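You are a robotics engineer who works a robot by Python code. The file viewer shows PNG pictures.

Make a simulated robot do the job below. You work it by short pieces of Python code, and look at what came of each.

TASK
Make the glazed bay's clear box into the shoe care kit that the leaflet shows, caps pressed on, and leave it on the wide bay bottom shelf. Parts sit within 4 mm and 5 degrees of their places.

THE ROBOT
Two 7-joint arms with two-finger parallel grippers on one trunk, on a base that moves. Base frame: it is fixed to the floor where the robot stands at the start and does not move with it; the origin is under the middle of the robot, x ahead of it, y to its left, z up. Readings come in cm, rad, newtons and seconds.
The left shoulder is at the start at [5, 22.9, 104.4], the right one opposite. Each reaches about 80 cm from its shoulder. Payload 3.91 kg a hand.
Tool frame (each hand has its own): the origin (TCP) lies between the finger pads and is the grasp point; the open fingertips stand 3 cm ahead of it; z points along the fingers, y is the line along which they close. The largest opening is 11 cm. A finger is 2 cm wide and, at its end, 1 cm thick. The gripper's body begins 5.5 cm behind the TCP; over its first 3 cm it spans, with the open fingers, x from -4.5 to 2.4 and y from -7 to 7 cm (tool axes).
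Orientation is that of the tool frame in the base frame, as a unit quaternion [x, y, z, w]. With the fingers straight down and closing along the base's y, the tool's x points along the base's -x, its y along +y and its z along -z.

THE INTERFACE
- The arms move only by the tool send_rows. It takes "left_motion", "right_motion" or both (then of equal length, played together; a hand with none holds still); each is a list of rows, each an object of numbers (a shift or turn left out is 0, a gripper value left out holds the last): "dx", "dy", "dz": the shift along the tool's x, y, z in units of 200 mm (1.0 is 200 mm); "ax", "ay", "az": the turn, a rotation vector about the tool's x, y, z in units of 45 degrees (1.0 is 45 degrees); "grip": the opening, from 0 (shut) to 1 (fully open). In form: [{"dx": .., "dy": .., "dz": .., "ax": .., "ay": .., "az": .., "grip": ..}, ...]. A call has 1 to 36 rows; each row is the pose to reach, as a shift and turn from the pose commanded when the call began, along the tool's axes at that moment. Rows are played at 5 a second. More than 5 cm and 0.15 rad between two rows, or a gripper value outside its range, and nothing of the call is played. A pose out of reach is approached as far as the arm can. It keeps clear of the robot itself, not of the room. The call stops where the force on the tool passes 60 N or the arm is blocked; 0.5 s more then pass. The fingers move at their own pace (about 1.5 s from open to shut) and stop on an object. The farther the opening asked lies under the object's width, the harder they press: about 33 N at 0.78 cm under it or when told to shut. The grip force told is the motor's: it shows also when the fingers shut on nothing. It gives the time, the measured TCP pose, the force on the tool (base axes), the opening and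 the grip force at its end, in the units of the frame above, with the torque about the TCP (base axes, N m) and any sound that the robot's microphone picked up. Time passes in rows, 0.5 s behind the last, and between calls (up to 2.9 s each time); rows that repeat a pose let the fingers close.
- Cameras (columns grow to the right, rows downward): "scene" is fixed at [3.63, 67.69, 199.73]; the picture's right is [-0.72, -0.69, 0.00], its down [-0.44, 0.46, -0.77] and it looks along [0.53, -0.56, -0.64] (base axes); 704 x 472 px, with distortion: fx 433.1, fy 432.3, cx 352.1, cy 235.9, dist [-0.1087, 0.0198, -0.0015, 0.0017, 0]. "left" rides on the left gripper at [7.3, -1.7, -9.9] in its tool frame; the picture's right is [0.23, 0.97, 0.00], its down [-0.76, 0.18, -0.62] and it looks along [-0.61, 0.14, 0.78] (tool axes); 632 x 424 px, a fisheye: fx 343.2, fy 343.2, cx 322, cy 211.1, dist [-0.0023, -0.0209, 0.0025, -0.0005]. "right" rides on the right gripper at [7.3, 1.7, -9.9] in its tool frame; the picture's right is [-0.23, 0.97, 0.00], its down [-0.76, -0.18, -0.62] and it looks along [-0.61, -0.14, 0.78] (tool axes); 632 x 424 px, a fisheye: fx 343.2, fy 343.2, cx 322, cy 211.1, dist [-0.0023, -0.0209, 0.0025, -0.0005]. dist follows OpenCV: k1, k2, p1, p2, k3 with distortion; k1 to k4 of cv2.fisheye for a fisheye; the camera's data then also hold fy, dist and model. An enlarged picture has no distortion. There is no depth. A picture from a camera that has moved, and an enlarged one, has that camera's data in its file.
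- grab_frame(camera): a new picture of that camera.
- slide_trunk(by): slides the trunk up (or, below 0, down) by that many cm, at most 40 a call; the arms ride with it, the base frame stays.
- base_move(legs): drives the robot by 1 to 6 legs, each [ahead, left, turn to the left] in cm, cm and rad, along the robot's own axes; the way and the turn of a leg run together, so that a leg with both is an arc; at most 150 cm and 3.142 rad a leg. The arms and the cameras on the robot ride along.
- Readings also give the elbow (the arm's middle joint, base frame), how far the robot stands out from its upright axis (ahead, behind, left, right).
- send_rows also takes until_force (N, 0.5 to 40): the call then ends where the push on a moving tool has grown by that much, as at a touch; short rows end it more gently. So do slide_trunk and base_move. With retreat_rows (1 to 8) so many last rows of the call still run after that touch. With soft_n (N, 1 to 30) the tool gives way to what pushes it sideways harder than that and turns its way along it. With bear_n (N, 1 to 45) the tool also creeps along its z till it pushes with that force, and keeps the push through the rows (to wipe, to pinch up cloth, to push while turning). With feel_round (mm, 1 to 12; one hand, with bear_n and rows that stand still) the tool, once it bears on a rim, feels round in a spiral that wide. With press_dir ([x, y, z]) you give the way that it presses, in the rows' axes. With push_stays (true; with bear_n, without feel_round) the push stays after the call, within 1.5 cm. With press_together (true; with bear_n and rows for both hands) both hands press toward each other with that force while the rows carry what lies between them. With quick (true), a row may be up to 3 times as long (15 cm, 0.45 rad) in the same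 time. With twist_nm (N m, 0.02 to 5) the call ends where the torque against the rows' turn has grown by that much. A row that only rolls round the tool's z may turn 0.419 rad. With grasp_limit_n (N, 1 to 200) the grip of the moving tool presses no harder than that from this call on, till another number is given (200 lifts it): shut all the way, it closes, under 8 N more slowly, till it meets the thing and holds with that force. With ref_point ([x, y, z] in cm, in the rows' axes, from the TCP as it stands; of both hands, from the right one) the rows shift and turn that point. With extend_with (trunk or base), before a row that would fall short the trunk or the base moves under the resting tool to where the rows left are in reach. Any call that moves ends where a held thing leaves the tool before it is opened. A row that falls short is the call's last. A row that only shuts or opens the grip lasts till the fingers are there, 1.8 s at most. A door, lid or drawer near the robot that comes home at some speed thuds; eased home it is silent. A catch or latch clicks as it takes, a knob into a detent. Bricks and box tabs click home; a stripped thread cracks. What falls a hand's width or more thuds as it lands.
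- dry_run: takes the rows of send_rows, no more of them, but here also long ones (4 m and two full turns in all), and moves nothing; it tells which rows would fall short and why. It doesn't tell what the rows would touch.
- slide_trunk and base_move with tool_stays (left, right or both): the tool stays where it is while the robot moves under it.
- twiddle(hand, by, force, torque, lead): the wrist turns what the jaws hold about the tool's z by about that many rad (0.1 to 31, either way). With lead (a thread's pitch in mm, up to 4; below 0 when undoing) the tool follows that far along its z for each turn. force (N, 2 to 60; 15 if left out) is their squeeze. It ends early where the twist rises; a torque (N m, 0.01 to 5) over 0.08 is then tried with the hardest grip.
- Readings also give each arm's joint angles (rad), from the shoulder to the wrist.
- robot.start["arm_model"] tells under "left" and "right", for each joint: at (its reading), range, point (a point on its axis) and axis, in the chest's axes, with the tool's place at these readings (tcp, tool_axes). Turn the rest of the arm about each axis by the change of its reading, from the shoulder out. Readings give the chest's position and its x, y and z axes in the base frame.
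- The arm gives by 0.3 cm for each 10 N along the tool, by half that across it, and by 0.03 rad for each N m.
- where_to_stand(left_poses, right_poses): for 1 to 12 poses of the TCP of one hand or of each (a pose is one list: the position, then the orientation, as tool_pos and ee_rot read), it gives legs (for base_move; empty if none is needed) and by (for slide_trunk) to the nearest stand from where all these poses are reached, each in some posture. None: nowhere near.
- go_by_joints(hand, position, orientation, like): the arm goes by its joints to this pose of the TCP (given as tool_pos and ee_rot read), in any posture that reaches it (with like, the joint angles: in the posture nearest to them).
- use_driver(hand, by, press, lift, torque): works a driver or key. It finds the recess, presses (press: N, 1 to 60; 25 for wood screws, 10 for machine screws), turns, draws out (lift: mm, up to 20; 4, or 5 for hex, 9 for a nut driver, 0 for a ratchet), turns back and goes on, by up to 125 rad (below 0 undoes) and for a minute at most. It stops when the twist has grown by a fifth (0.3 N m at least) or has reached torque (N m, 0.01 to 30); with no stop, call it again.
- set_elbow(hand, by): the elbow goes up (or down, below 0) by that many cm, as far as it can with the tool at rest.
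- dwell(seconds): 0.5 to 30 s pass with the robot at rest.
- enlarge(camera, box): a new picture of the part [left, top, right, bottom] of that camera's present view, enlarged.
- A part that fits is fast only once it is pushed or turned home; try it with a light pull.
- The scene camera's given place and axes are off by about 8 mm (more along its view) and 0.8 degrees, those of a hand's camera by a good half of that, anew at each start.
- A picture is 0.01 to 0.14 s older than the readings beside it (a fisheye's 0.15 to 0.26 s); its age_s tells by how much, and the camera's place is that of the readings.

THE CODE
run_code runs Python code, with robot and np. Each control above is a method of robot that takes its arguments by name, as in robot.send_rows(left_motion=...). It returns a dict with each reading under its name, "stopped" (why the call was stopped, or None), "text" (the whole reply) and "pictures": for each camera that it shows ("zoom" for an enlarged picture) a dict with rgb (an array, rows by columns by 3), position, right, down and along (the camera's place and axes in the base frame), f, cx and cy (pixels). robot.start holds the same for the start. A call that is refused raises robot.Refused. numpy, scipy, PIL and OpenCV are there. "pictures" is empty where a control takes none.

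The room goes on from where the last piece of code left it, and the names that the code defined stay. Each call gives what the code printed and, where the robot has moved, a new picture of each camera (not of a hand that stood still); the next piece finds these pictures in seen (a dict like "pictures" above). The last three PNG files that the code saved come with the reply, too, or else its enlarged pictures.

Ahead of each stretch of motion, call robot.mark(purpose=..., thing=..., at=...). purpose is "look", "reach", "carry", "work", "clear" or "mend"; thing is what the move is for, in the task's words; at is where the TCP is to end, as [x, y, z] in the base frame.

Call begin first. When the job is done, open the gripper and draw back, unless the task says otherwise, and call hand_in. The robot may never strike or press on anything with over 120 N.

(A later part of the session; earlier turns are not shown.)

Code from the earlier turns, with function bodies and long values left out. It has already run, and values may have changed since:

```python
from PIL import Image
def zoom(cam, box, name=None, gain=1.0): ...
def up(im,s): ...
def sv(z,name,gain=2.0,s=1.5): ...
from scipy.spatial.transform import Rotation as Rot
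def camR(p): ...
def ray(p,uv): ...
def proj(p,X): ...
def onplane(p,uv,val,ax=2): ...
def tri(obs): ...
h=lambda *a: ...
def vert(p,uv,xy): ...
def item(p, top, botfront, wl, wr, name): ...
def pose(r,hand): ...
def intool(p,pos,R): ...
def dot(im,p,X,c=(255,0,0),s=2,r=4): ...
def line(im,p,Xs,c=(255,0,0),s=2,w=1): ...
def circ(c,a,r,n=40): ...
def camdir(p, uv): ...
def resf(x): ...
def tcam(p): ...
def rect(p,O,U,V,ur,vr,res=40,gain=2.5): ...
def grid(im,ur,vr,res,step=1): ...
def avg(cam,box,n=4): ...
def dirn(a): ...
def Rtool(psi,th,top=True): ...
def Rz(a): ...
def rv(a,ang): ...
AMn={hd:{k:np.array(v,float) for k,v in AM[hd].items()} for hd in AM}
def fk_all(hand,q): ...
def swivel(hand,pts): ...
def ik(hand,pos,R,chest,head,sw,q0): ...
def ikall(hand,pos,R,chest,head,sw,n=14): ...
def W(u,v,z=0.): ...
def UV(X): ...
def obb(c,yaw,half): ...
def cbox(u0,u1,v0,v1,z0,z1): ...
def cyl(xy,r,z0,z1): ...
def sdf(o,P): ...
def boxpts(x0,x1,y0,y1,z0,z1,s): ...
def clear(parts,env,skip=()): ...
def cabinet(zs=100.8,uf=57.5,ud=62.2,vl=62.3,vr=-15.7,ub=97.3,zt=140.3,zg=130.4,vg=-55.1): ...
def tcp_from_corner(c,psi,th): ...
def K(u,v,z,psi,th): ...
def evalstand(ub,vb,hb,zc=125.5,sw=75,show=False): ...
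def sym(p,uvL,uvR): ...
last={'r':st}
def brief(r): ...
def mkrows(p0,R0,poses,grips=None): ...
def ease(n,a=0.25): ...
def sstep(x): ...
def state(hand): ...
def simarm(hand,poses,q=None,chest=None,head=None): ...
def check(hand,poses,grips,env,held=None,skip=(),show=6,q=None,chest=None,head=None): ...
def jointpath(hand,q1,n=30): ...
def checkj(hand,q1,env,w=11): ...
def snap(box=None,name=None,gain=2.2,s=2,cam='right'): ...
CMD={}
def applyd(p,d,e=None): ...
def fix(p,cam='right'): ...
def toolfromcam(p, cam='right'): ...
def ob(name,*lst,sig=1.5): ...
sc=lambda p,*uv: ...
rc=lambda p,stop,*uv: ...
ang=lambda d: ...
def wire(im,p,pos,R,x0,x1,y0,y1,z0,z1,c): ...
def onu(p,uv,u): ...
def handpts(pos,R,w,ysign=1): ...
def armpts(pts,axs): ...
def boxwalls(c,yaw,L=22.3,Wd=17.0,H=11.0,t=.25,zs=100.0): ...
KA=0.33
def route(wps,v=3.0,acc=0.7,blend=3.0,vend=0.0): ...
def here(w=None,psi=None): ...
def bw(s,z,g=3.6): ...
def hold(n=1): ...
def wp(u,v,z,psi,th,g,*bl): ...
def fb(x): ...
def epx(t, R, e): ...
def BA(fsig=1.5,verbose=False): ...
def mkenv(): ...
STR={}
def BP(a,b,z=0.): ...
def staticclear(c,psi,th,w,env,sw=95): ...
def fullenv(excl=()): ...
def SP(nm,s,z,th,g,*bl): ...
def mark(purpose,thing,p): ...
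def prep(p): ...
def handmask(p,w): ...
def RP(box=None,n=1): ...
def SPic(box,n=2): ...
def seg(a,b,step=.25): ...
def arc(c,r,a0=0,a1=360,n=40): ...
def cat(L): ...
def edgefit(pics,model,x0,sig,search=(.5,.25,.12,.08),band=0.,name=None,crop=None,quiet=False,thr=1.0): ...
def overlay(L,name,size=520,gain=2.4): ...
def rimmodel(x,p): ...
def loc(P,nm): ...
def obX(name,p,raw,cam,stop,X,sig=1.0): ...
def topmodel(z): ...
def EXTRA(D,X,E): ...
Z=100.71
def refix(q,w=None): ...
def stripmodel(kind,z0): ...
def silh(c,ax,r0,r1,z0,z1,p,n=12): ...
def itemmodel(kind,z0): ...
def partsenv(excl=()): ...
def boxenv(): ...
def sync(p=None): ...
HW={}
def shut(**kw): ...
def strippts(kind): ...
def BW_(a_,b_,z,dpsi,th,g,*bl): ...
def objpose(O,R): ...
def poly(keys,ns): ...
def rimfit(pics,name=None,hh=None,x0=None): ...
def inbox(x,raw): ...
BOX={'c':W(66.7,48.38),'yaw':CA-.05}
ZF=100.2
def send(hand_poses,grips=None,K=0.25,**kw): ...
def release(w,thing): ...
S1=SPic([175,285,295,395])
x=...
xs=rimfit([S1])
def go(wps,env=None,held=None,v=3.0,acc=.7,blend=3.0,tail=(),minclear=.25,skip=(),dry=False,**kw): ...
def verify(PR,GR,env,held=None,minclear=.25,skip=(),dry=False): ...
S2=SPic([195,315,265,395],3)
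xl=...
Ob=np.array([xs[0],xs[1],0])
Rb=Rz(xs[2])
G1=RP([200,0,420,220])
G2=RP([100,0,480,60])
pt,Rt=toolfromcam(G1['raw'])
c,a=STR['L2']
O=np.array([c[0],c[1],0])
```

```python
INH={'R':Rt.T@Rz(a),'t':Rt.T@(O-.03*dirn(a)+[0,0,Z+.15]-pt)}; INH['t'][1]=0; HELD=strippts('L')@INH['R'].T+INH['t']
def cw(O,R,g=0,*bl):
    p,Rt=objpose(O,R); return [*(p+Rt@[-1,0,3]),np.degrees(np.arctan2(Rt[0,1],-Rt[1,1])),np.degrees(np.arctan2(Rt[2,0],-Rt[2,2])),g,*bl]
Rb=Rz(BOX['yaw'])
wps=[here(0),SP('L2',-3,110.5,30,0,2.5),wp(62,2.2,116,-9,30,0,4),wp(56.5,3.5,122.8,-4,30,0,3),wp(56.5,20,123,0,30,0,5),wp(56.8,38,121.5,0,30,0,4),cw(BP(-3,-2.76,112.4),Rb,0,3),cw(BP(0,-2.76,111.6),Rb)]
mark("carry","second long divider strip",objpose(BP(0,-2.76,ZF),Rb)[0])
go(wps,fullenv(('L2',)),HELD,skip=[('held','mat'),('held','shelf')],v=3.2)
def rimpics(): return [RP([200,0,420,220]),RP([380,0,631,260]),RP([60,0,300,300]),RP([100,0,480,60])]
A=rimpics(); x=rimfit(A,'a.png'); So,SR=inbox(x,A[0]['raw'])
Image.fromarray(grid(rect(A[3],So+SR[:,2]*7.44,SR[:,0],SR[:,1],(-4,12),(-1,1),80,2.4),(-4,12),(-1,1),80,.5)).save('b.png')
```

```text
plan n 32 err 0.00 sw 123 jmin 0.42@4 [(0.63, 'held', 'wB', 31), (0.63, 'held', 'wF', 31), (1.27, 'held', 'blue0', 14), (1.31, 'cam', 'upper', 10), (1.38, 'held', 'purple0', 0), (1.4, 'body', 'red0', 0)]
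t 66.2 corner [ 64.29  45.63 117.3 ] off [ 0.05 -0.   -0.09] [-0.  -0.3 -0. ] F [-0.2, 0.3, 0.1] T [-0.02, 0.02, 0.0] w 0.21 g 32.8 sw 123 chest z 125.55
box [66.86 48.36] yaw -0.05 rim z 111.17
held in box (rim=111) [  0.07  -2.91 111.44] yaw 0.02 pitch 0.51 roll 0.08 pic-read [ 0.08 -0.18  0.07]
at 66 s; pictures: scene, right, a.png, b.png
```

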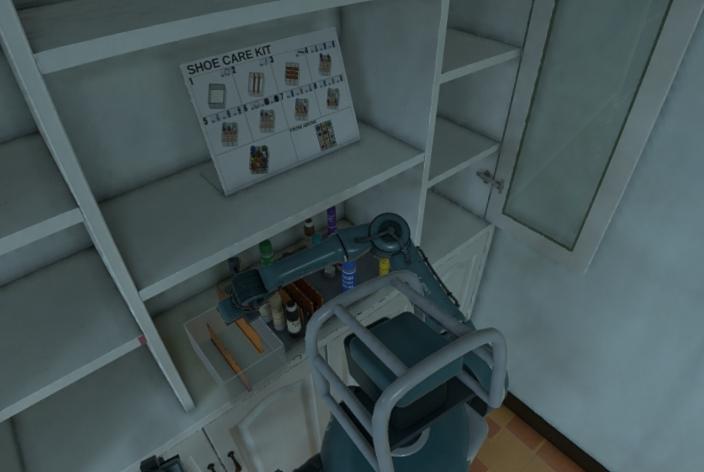

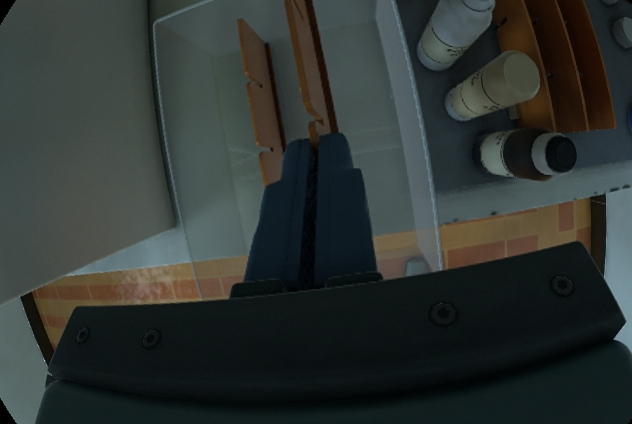

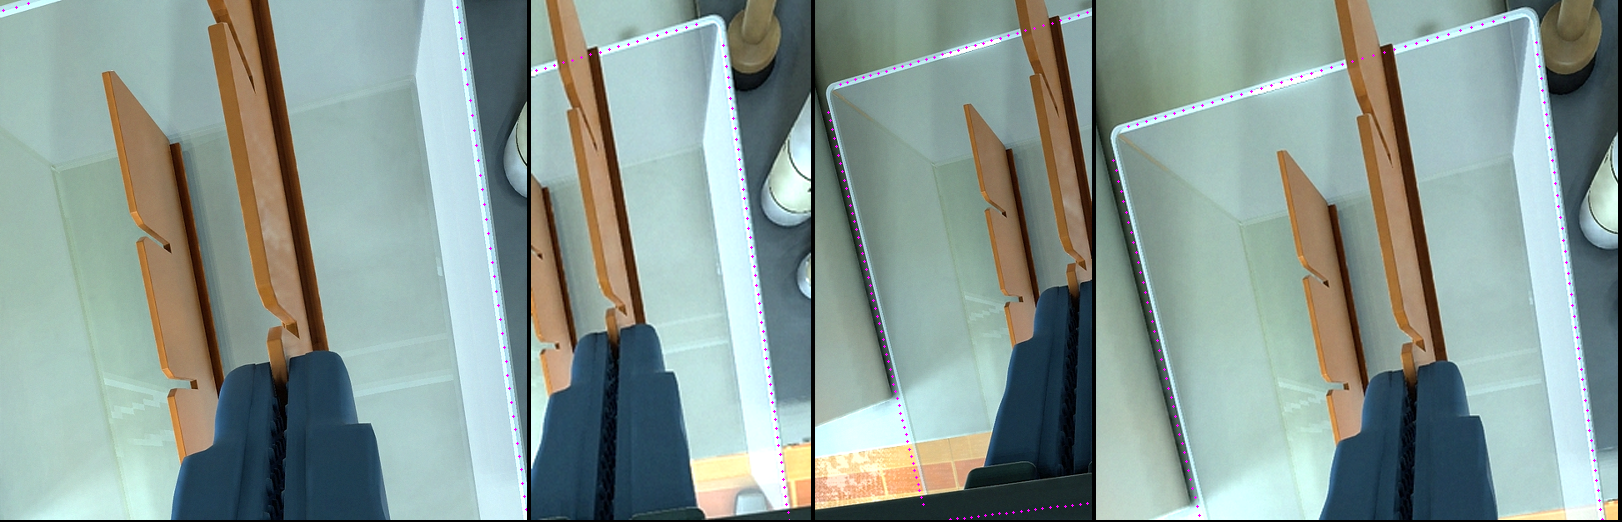

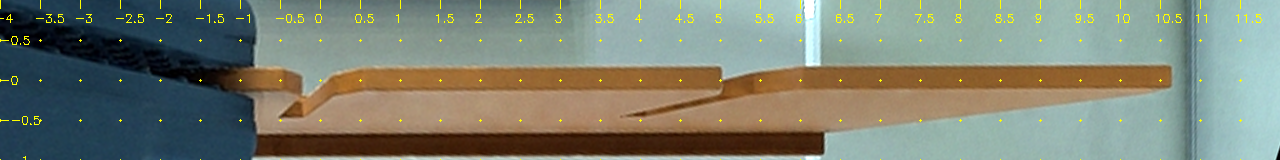

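```python
def delta(da,db,dz,yaw=0,pitch=0,roll=0,about=None,base=None):
    """commanded pose shifted in box axes and turned about a point"""
    p,R=CMD['right'] if base is None else base; Rb=Rz(BOX['yaw']); Q=Rot.from_rotvec(Rb@np.radians([roll,-pitch,yaw])).as_matrix(); c=p+R@INH['t'] if about is None else about
    return c+Q@(p-c)+Rb@[da,db,dz],Q@R
PR=poly([delta(-.07,.12,-.2,pitch=-.25),delta(-.07,.12,-10.75,pitch=-.25)],[2,20])
r=send(PR,until_force=4)
A=rimpics(); x=rimfit(A); So,SR=inbox(x,A[0]['raw'])
def stripinbox(pics,x,nm,b0,a0=0):
    O=np.array([x[0],x[1],0]); Rb=Rz(x[2]); z0=x[5]-111+100.25
    xl=edgefit(pics,stripmodel('L',z0),[*(O+Rb@[a0,b0,0])[:2],x[2],7.44,10.92],[.2,.2,.4,.001,.001],search=(.2,.1,.06),quiet=True); q=(np.array([xl[0],xl[1],0])-O)@Rb
    print(nm,'in box',q[:2].round(2),'yaw %.2f'%(xl[2]-x[2])); return q
stripinbox([A[0],A[2],A[3]],x,'L1',2.78)
Image.fromarray(grid(rect(A[3],np.array([x[0],x[1],x[5]-111+100.25+7.44]),dirn(x[2]),dirn(x[2]+90),(-4,12),(-3.5,3.5),70,2.4),(-4,12),(-3.5,3.5),70,.5)).save('b.png')
```

```text
t 71.2 corner [ 64.14  45.71 106.46] off [-0.04 -0.03 -0.17] [-0.1  0.4 -0.2] F [-0.4, 0.1, -0.7] T [0.01, 0.02, 0.0] w 0.21 g 33.0 sw 125 chest z 125.29
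box [66.68 48.39] yaw -0.26 rim z 110.48
held in box (rim=111) [ -0.06  -2.71 101.19] yaw 0.13 pitch -0.35 roll 0.11 pic-read [ 0.03 -0.03  0.02]
L1 in box [-0.04  2.8 ] yaw 0.07
at 71 s; pictures: scene, right, b.png
```

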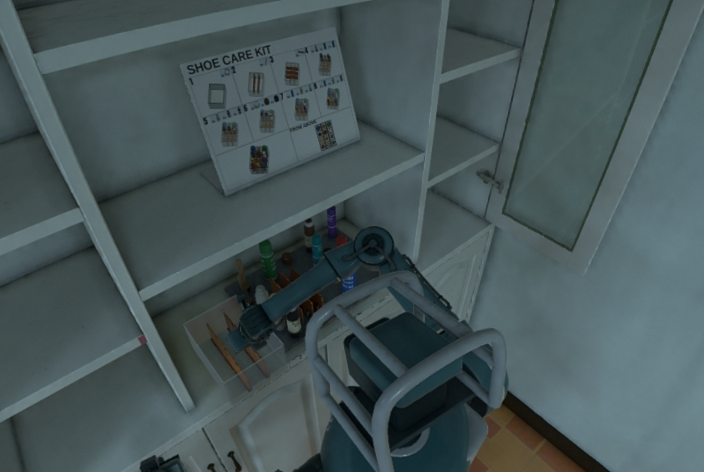

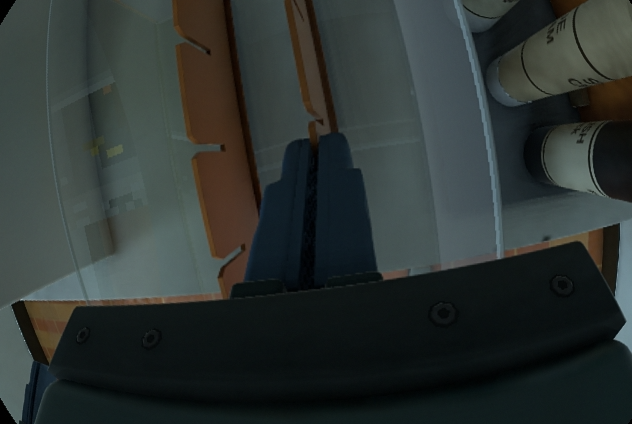

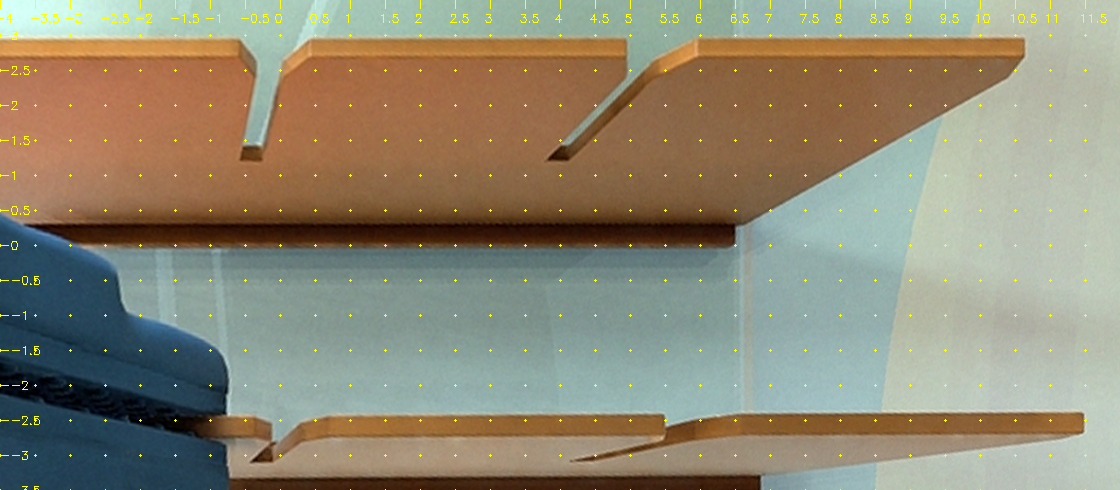

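```python
PR=poly([delta(0,-.03,-.55,pitch=.1),delta(0,-.03,-1.35,pitch=.1)],[3,8])
r=send(PR,until_force=3)
A=rimpics(); x=rimfit(A); So,SR=inbox(x,A[0]['raw'])
Image.fromarray(grid(rect(A[3],np.array([x[0],x[1],x[5]-111+100.25+7.44]),dirn(x[2]),dirn(x[2]+90),(-4,12),(-3.5,3.5),60,2.4),(-4,12),(-3.5,3.5),60,.5)).save('b.png')
```

```text
t 73.2 corner [ 64.3   45.57 105.99] off [ 0.11 -0.14  0.76] [-0.1 -0.3 -0. ] F [-0.1, 0.2, 0.9] T [0.0, -0.02, -0.02] w 0.21 g 33.0 sw 125 chest z 125.29
  >> stopped in row 7 (right hand): the force on the tool changed by as much as was asked; the commanded pose now lies on the row's line, as far along as the tool got
box [66.73 48.29] yaw -0.20 rim z 110.88
held in box (rim=111) [  0.03  -2.75 100.36] yaw 0.17 pitch 0.06 roll 0.09 pic-read [-0.02 -0.02  0.04]
at 73 s; pictures: scene, right, b.png
```

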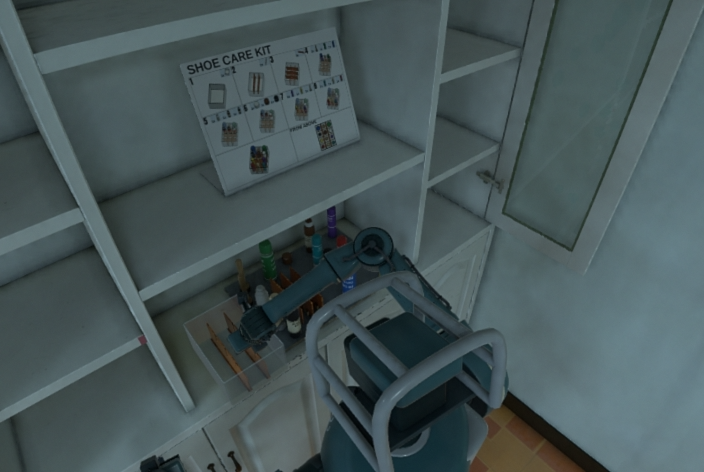

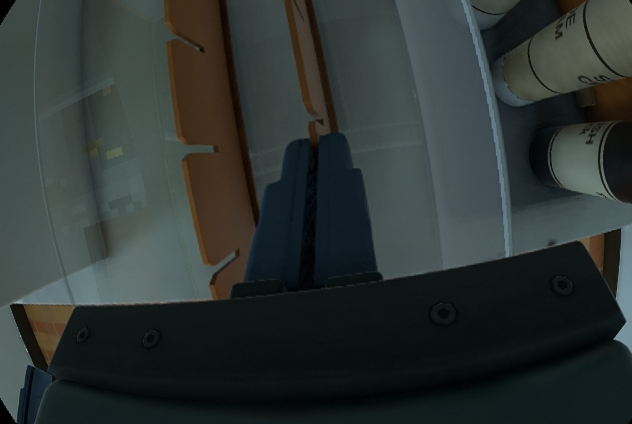

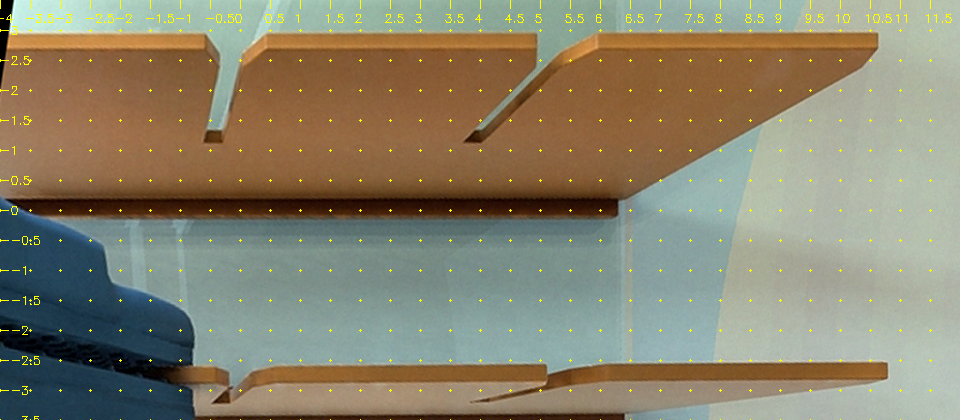

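```python
STR['L2']=(BP(0.03,-2.73),BOX['yaw']+.1,ZF)
release(1.7,"second long divider strip")
c0=here(1.7); ZC=Z+7.02-1.5; g=SP('C3',2,ZC,38,1.6)
wps=[c0,[c0[0]-.5,c0[1],113,c0[3],34,1.7,3],wp(66,39,116.6,0,40,1.7,5),wp(70,25,116.6,0,40,1.8,5),SP('C3',1.2,111.0,38,1.8)]
mark("reach","cross divider strip",tcp_from_corner(g[:3],g[3],g[4])[0])
go(wps,fullenv(),v=3.3)
B1=RP([200,0,420,220]); B2=RP([120,100,330,300]); S1=SPic([175,285,295,395]); S2=SPic([195,305,280,395],3); sv(S2,'b.png',2.4,1.2)
xs=rimfit([S1]); stripinbox([S2],xs,'L1',2.78); stripinbox([S2],xs,'L2',-2.73)
c,a=STR['C3']
Image.fromarray(grid(rect(B1,[c[0],c[1],Z+7.02],dirn(a),dirn(a+90),(-4,12),(-1,8),60,2.4),(-4,12),(-1,8),60,.5)).save('a.png')
```

```text
t 73.7 corner [ 64.3   45.57 105.98] off [ 0.    0.   -0.01] [0. 0. 0.] F [0.1, 0.0, -0.5] T [-0.02, -0.03, 0.04] w 1.67 g 0.0 sw 125 chest z 125.29
plan n 19 err 0.00 sw 117 jmin 0.37@3 [(0.61, 'finger', 'L2', 0), (1.59, 'body', 'wF', 0), (1.8, 'body', 'wR', 0), (2.53, 'finger', 'cream0', 8), (3.12, 'finger', 'wR', 2), (3.2, 'wrist', 'upper', 12)]
t 77.9 corner [ 73.66  21.26 110.93] off [-0.04  0.19 -0.07] [ 0.1 -0.   0.2] F [0.5, -0.4, 0.3] T [0.0, -0.01, 0.02] w 1.67 g 0.1 sw 116 chest z 125.31
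box [66.76 48.23] yaw -0.05 rim z 110.96
L1 in box [-0.07  2.78] yaw -0.26
L2 in box [ 0.1  -2.77] yaw 0.13
at 78 s; pictures: scene, right, b.png, a.png
```

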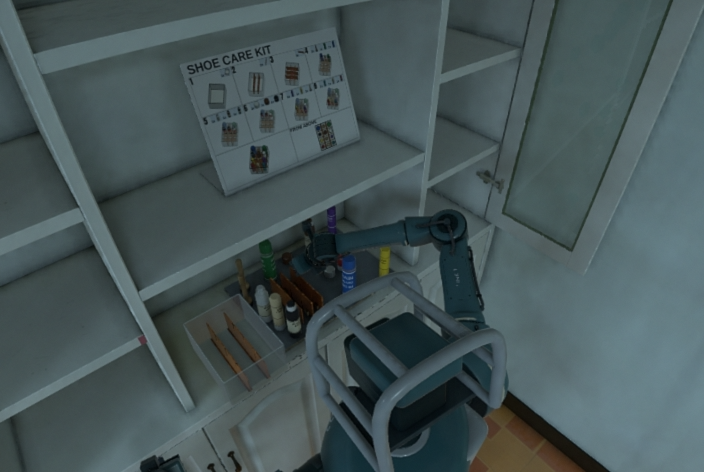

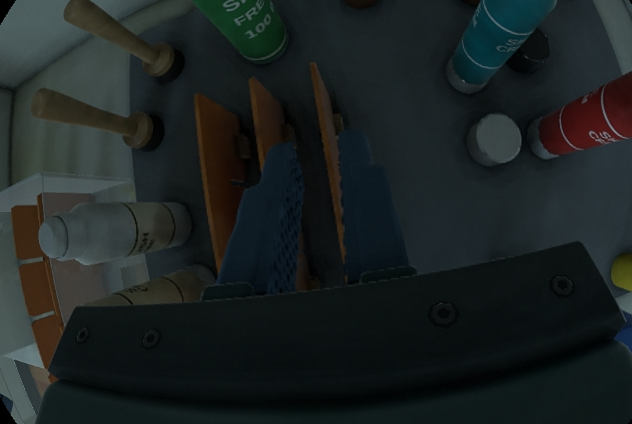

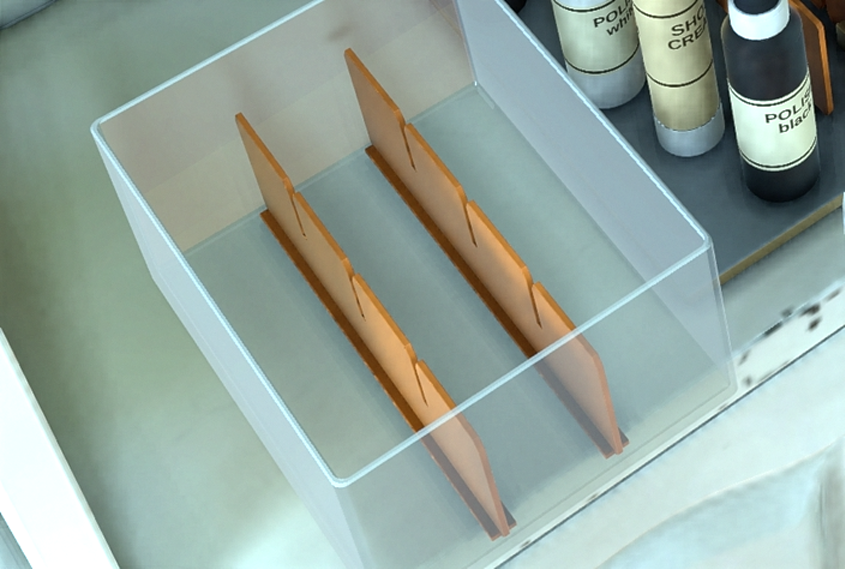

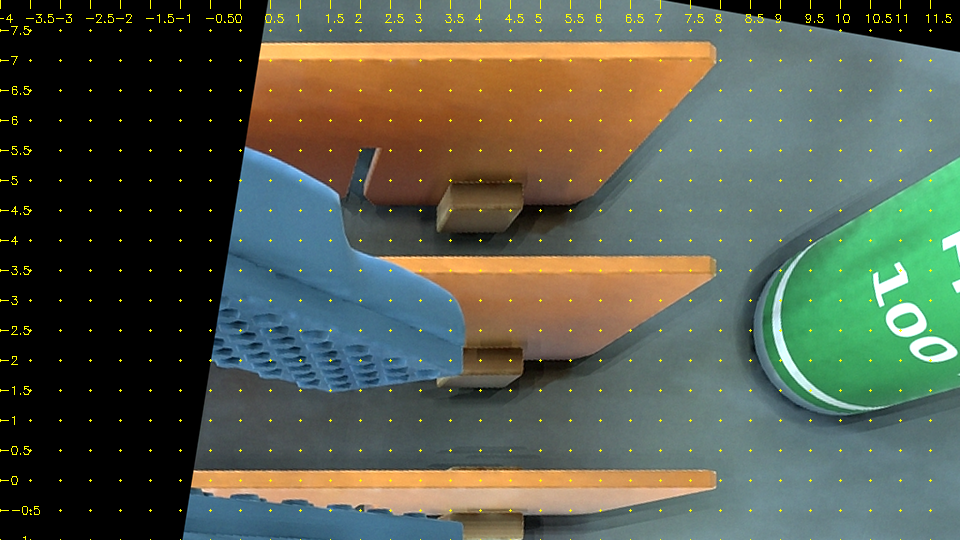

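```python
STR['L1']=(BP(-.06,2.8),BOX['yaw']-.1,ZF); STR['L2']=(BP(0.07,-2.74),BOX['yaw']+.15,ZF)
def halfsync(raw,k=.7):
    pt,Rt=toolfromcam(raw); p,R=CMD['right']; CMD['right']=(p+k*(pt-p),R)
halfsync(B1['raw'])
def grabstrip(nm,s,zc,th,hz):
    go([here(),SP(nm,s-.05,zc+2.3,th,1.6),SP(nm,s,zc,th,1.6)],fullenv(),v=1.6,acc=.5,tail=[0.0]); HW['w']=last['r']['right_width']
    G=RP([200,0,420,220]); G2=RP([100,0,480,60]); pt,Rt=toolfromcam(G['raw']); c,a=STR[nm]; O=np.array([c[0],c[1],0])
    print('pic-read',(pt-last['r']['right_tool_pos']).round(2),'pic-cmd',UV(pt-CMD['right'][0]).round(2),np.degrees(Rot.from_matrix(Rt@CMD['right'][1].T).as_rotvec()).round(2))
    Image.fromarray(grid(rect(G2,O+[0,0,Z+hz],dirn(a),dirn(a+90),(0,10),(-1,8),70,2.4),(0,10),(-1,8),70,.5)).save('a.png'); return G,G2,pt,Rt
G1,G2,pt,Rt=grabstrip('C3',2,ZC,38,7.02)
```

```text
plan n 7 err 0.00 sw 118 jmin 0.35@3 [(0.65, 'finger', 'C3', 3), (1.3, 'finger', 'C2', 6), (2.61, 'body', 'blue0', 6), (3.12, 'body', 'C3', 6), (3.53, 'body', 'C2', 6), (4.31, 'body', 'black2', 6)]
t 80.3 corner [ 74.57  21.16 106.29] off [0.09 0.1  0.07] [-0.1  0.4  0.1] F [-0.4, -0.1, -0.2] T [0.04, 0.01, 0.01] w 0.18 g 33.0 sw 118 chest z 125.31
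pic-read [-0.   -0.02 -0.07] pic-cmd [ 0.06  0.05 -0.01] [-0.24  0.27  0.18]
at 80 s; pictures: scene, right, a.png
```

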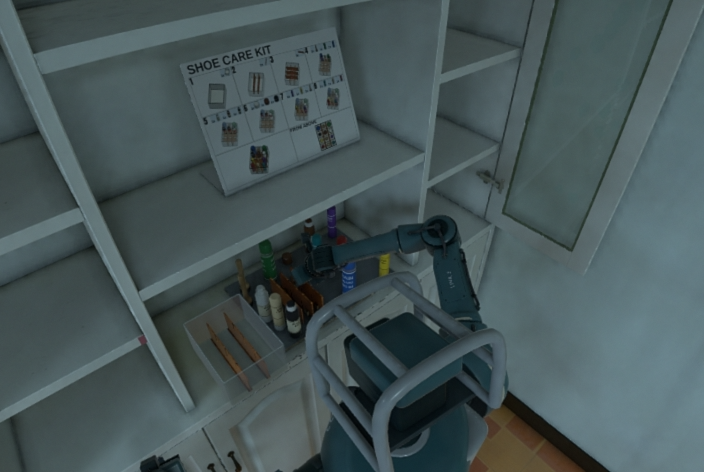

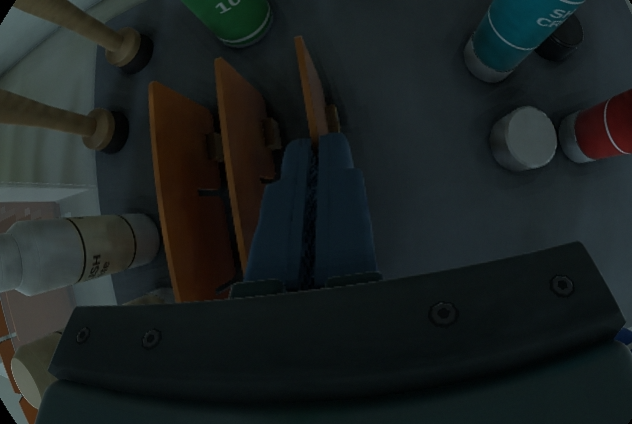

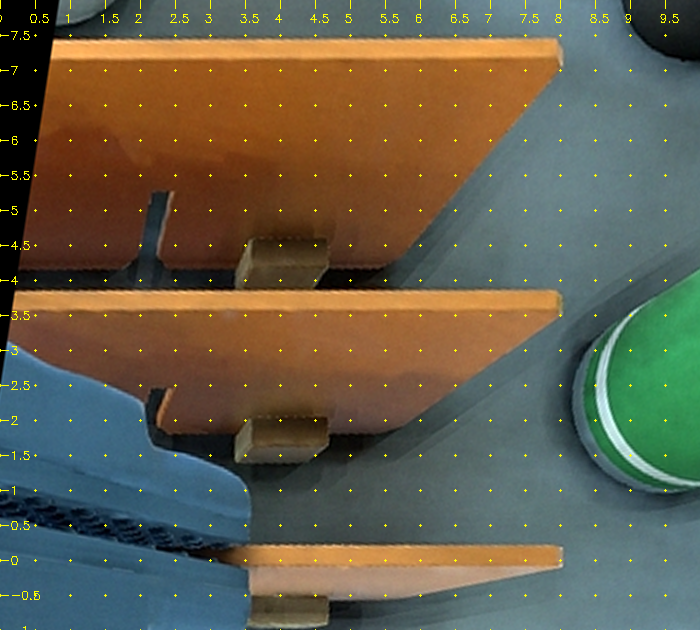

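```python
def tcp_from_corner(c,psi,th,lean=0.):
    R=Rot.from_rotvec(dirn(psi)*np.radians(lean)).as_matrix()@Rtool(psi,th); return np.array(c,float)-R@np.array([-1,0,3.]),R
def params(p,R,psi=None):
    # heading = horizontal direction square to the closing axis
    y=R[:,1]; ps=np.degrees(np.arctan2(y[0],-y[1])); lean=-np.degrees(np.arcsin(y[2]))
    if psi is not None: ps+=360*np.round((psi-ps)/360)
    R0=Rot.from_rotvec(-dirn(ps)*np.radians(lean)).as_matrix()@R; return p+R@[-1,0,3],ps,np.degrees(np.arctan2(R0[2,0],-R0[2,2])),lean
def mkwp(p,R,g,bl=None): c,ps,th,ln=params(p,R); return [*c,ps,th,g,bl,ln]
def here(w=None): return mkwp(*CMD['right'],last['r']['right_width'] if w is None else w)
def cw(O,R,g=0,bl=None): return mkwp(*objpose(O,R),g,bl)
def route(wps,v=3.0,acc=0.7,blend=3.0,vend=0.0):
    bl=[w[6] if len(w)>6 and w[6] is not None else blend for w in wps]; SC=np.array([1,1,1,KA,KA,KA,1])
    A=np.array([[*w[:5],w[7] if len(w)>7 else 0,w[5]] for w in wps],float)*SC
    nrm=lambda d:np.linalg.norm(d[...,:6],axis=-1)
    pts=[A[0]]
    for i in range(1,len(A)-1):
        la,lb=nrm(A[i]-A[i-1]),nrm(A[i+1]-A[i]); r=min(bl[i],la*(.5 if i>1 else .95),lb*(.5 if i<len(A)-2 else .95))
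        a=A[i]+(A[i-1]-A[i])*r/la; b=A[i]+(A[i+1]-A[i])*r/lb
        for t in np.linspace(0,1,15): pts.append((1-t)**2*a+2*t*(1-t)*A[i]+t*t*b)
    pts.append(A[-1]); pts=np.array(pts); d=np.r_[0,np.cumsum(nrm(np.diff(pts,axis=0))+1e-9)]
    s=np.linspace(0,d[-1],max(60,int(d[-1]/.08))); C=np.stack([np.interp(s,d,pts[:,k]) for k in range(7)],1); ds=s[1]-s[0]
    T=np.gradient(C[:,:3],ds,axis=0); from scipy.ndimage import gaussian_filter1d as gf
    kap=np.linalg.norm(np.gradient(gf(T,.3/ds,axis=0,mode='nearest'),ds,axis=0),axis=1)
    wr=np.linalg.norm(np.gradient(C[:,3:6],ds,axis=0),axis=1)/KA
    vv=np.minimum(np.minimum(v,8.0/np.maximum(wr,1e-6)),np.sqrt(acc/np.maximum(kap,1e-6))); vv[0]=0; vv[-1]=vend
    for i in range(1,len(s)): vv[i]=min(vv[i],np.sqrt(vv[i-1]**2+2*acc*ds))
    for i in range(len(s)-2,-1,-1): vv[i]=min(vv[i],np.sqrt(vv[i+1]**2+2*acc*.7*ds))
    t=np.r_[0,np.cumsum(2*ds/(vv[1:]+vv[:-1]))]; n=int(np.ceil(t[-1])); tt=np.arange(1,n+1)*t[-1]/n
    X=np.stack([np.interp(tt,t,C[:,k]) for k in range(7)],1)/SC
    return [tcp_from_corner(x[:3],x[3],x[4],x[5]) for x in X],list(X[:,6])
_p=tcp_from_corner([1,2,3],70,30,-12); print(params(*_p))
c,a=STR['C3']; INH={'R':Rt.T@Rz(a),'t':Rt.T@(np.array([c[0],c[1],Z+.08])+.04*dirn(a)-pt)}; INH['t'][1]=0
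INH['R']=Rot.from_rotvec([0,-.002,0]).as_matrix()@INH['R']*1; HELD=strippts('C')@INH['R'].T+INH['t']
def RCross(lean): return Rz(BOX['yaw'])@Rot.from_rotvec([0,np.radians(lean),0]).as_matrix()@Rz(90)
def holders():
    E={}
    for v_ in(21.06,24.66,28.26):
        for u_ in(67.0,78.0):
            for s in(1,-1): E['hold%g%g%d'%(v_,u_,s)]=cbox(u_-.9,u_+.9,v_+s*.5-.3,v_+s*.5+.3,Z,Z+1.3)
    return {'holders':cbox(66,79,20.2,29.1,Z,Z+1.3)}
c0=here(0)
wps=[c0,[*c0[:2],c0[2]+3.2,c0[3],c0[4],0,1.5],wp(64,21,116.5,0,38,0,4),wp(56.5,23,121.3,10,38,0,4),wp(55.5,38,121.3,55,38,0,5),cw(BP(-8,0,112.6),RCross(-12),0,4),cw(BP(5.5,0,111.5),RCross(-15))]
PR,GR=go(wps,fullenv(('C3',)),HELD,skip=[('held','mat'),('held','shelf')],v=3.4,dry=True)
sim=simarm('right',PR); print([int(s[4]) for s in sim[::3]],sim[-1][0],UV(sim[-1][1][3]),UV(sim[-1][1][5]))
P2=poly([objpose(BP(5.5,0,109.4),RCross(0)),objpose(BP(5.5,0,100.65),RCross(0))],[5,10]) 
```

```text
(array([1., 2., 3.]), np.float64(70.0), np.float64(29.999999999999993), np.float64(-11.999999999999998))
plan n 33 err 0.00 sw 99 jmin 0.29@4 [(0.51, 'held', 'wL', 32), (0.51, 'held', 'wR', 32), (1.63, 'fore', 'upper', 27), (1.72, 'wrist', 'upper', 29), (1.81, 'held', 'black2', 14), (2.0, 'finger', 'C2', 0)]
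[117, 116, 113, 108, 106, 108, 108, 108, 106, 102, 99] [ 1.803  0.228 -1.665  1.178 -1.109  0.953 -0.792] [ 46.885  14.599 132.191] [ 66.039  37.707 134.118]
at 80 s; pictures: none, as the robot has not moved
```

```python
mark("carry","cross divider strip",objpose(BP(5.5,0,100.65),RCross(0))[0])
send(PR,GR)
def rimpics(): return [RP([200,0,420,220]),RP([380,0,631,280]),RP([0,0,300,320]),RP([100,0,480,60])]
A=rimpics(); x=rimfit(A,'a.png'); So,SR=inbox(x,A[0]['raw'])
Image.fromarray(grid(rect(A[0],So+SR[:,2]*7.02,SR[:,0],SR[:,1],(2,10),(-1,1),80,2.4),(2,10),(-1,1),80,.5)).save('b.png')
```

```text
t 87.4 corner [ 70.82  50.51 116.78] off [0.07 0.13 0.03] [-0.1  0.3  0. ] F [0.0, 0.2, -1.3] T [0.0, -0.02, 0.02] w 0.18 g 33.1 sw 98 chest z 125.41
box [66.59 48.51] yaw -0.01 rim z 111.06
held in box (rim=111) [  5.64  -0.02 111.64] yaw 90.16 pitch -0.19 roll -14.70 pic-read [-0.03  0.01  0.17]
at 87 s; pictures: scene, right, b.png
```

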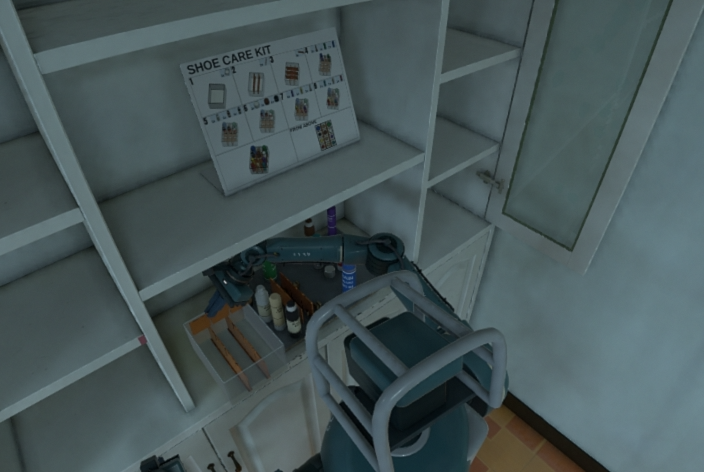

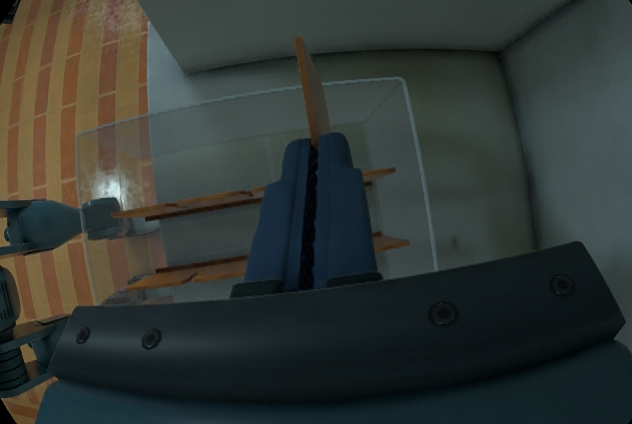

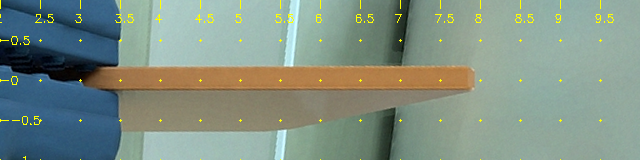

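```python
S2=SPic([180,290,260,360],3)
def tobox(x): return np.array([x[0],x[1],x[5]-111]),Rz(x[2])
Oh,Rh=tobox(x); Os,Rs=tobox(xs); So_s=Os+Rs@Rh.T@(So-Oh); SR_s=Rs@Rh.T@SR
Image.fromarray(grid(rect(S2,So_s+SR_s[:,1]*.15,-SR_s[:,0],SR_s[:,2],(-10,9),(-2,8),55,2.6),(-10,9),(-2,8),55,1)).save('a.png')
P2=poly([delta(-.1,0,-2.2,about=None,pitch=-14.85,yaw=-.1),delta(-.1,0,-3.3,pitch=-14.85,yaw=-.1)],[5,3])
print([params(*q)[1:] for q in P2[-1:]]); verify(P2,None,fullenv(('C3',)),HELD,dry=True);
```

```text
[(np.float64(84.0103037988736), np.float64(37.734995424945815), np.float64(-0.39127277687527967))]
plan n 8 err 0.00 sw 93 jmin 0.45@2 [(0.19, 'held', 'wL', 0), (0.24, 'held', 'wR', 0), (0.56, 'held', 'L1', 7), (0.57, 'held', 'L2', 7), (1.9, 'wrist', 'upper', 0), (2.36, 'fore', 'upper', 0)]
at 87 s; pictures: a.png
```

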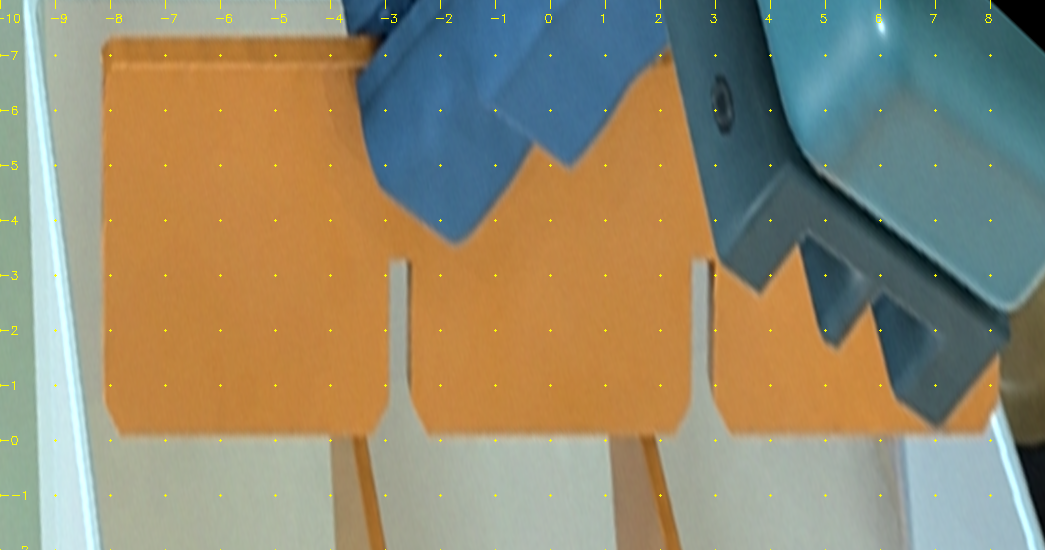

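```python
r=send(P2,until_force=4)
A=rimpics(); x=rimfit(A); So,SR=inbox(x,A[0]['raw'])
def crosscheck(A,x,So,SR,slot):
    Oh,Rh=tobox(x); Os,Rs=tobox(xs); So_s=Os+Rs@Rh.T@(So-Oh); SR_s=Rs@Rh.T@SR
    S2=SPic([180,295+int((5.5-slot)*2.2),265,365+int((5.5-slot)*2.2)],2)
    i1=grid(rect(S2,So_s+SR_s[:,1]*.15,-SR_s[:,0],SR_s[:,2],(-9,9),(-2.5,4.5),50,2.6),(-9,9),(-2.5,4.5),50,1)
    T=RP([60,60,560,300]); i2=grid(rect(T,Oh+[0,0,100.25+7.44],Rh[:,0],Rh[:,1],(-9,9),(-3.6,3.6),50,2.6),(-9,9),(-3.6,3.6),50,.5)
    Image.fromarray(np.vstack([i1,i2])).save('a.png')
crosscheck(A,x,So,SR,5.5)
```

```text
t 89.6 corner [ 72.02  50.52 113.67] off [-0.04  0.09  0.02] [0.1 0.1 0.1] F [0.4, -0.1, -0.7] T [0.0, 0.0, 0.03] w 0.18 g 33.0 sw 93 chest z 125.42
box [66.69 48.36] yaw -0.06 rim z 110.86
held in box (rim=111) [  5.49   0.   108.35] yaw 89.95 pitch -0.03 roll -0.16 pic-read [ 0.09 -0.15 -0.01]
at 90 s; pictures: scene, right, a.png
```

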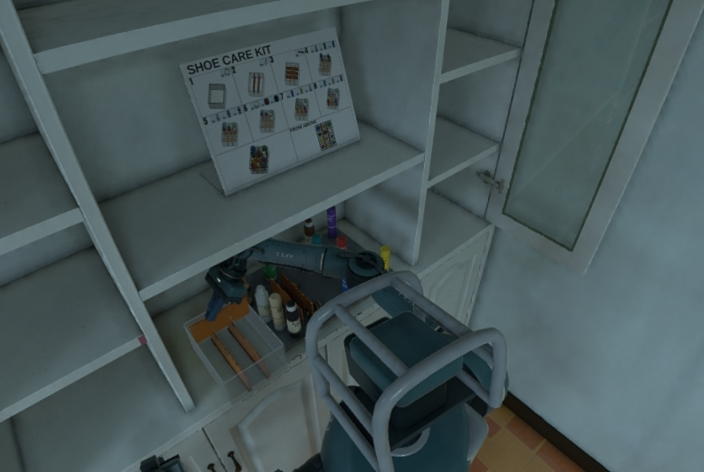

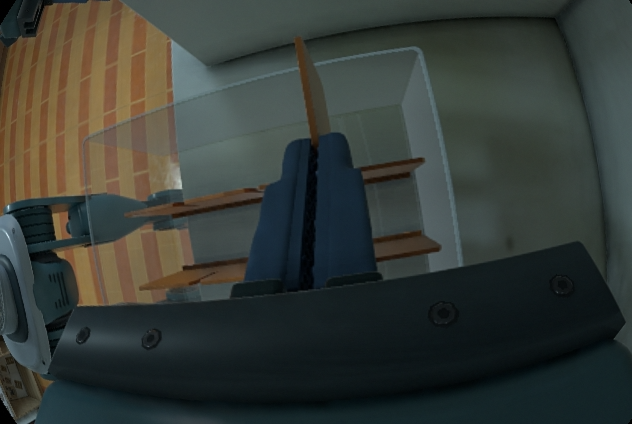

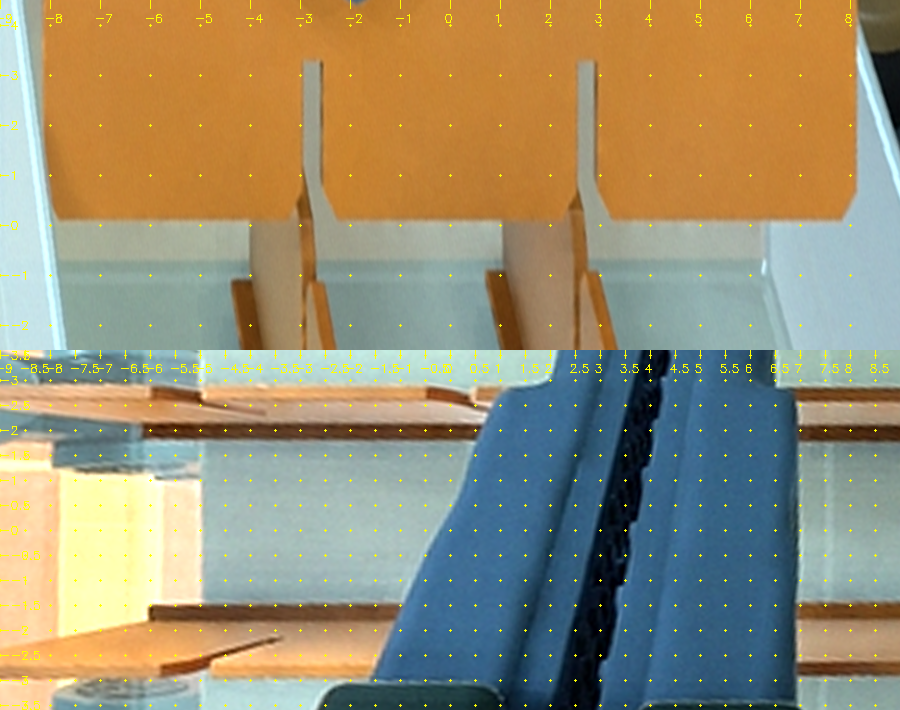

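```python
PR=poly([delta(0,0,-1.6),delta(0,0,-6.9),delta(0,0,-8.1)],[5,11,8])
r=send(PR,until_force=5)
A=rimpics(); x=rimfit(A); So,SR=inbox(x,A[0]['raw'])
sv(SPic([180,295,275,385]),'a.png',2.4,1.3)
```

```text
t 93.6 corner [ 72.06  50.45 107.22] off [0.01 0.   1.66] [0.  0.1 0. ] F [0.0, 0.0, 0.5] T [0.02, 0.01, -0.01] w 0.18 g 33.2 sw 92 chest z 125.41
  >> stopped in row 18 (right hand): the force on the tool changed by as much as was asked; the commanded pose now lies on the row's line, as far along as the tool got
box [66.51 48.37] yaw -0.16 rim z 111.01
held in box (rim=111) [  5.57   0.1  101.8 ] yaw 89.98 pitch -0.05 roll -0.11 pic-read [-0.02  0.02  0.03]
at 94 s; pictures: scene, right, a.png
```

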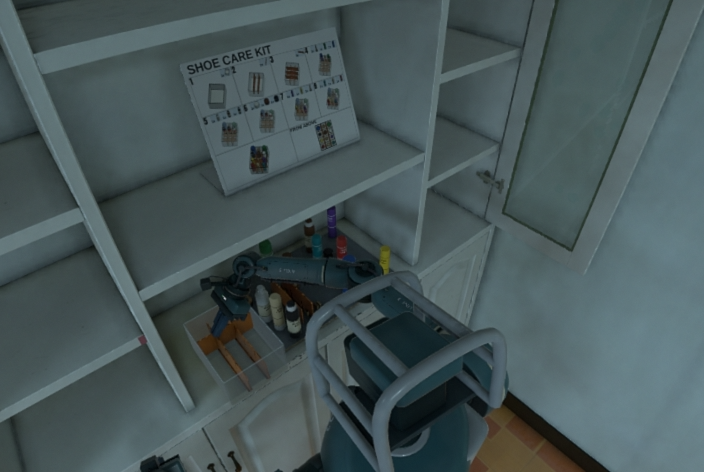

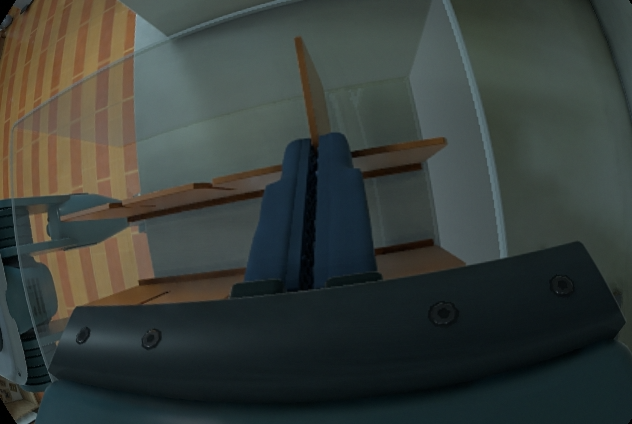

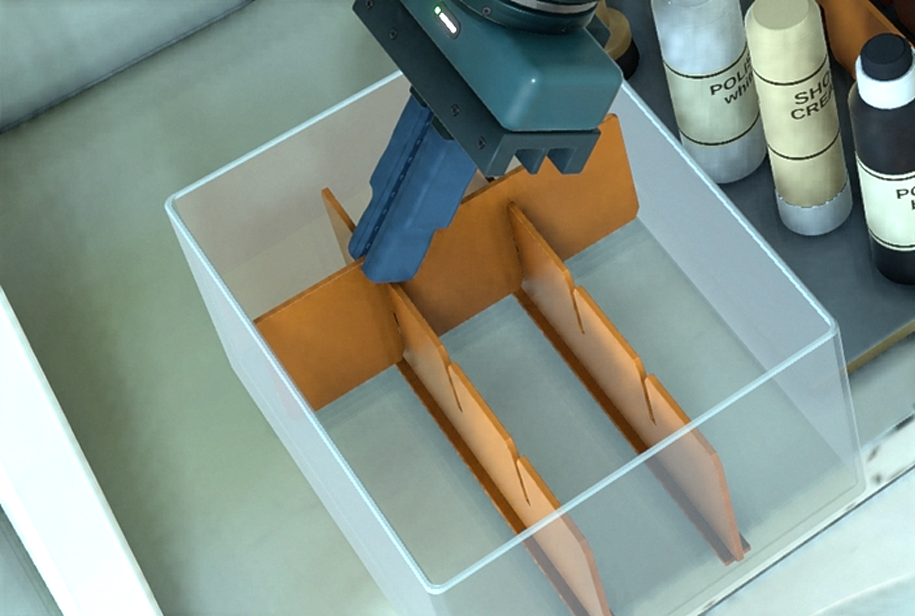

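```python
release(1.4,"cross divider strip")
S2=SPic([180,295,275,385]); sv(S2,'a.png',2.4,1.1)
Os,Rs=tobox(xs)
def crossface(S2,slot): return grid(rect(S2,Os+Rs@[slot-.15,0,100.25],-Rs[:,1],[0,0,1],(-9,9),(-1,9),45,2.6),(-9,9),(-1,9),45,1)
Image.fromarray(crossface(S2,5.5)).save('b.png')
```

```text
t 94.2 corner [ 72.06  50.45 107.22] off [0. 0. 0.] [0. 0. 0.] F [-0.5, 0.0, 0.2] T [0.02, -0.01, -0.04] w 1.38 g 0.0 sw 92 chest z 125.41
at 94 s; pictures: scene, right, a.png, b.png
```

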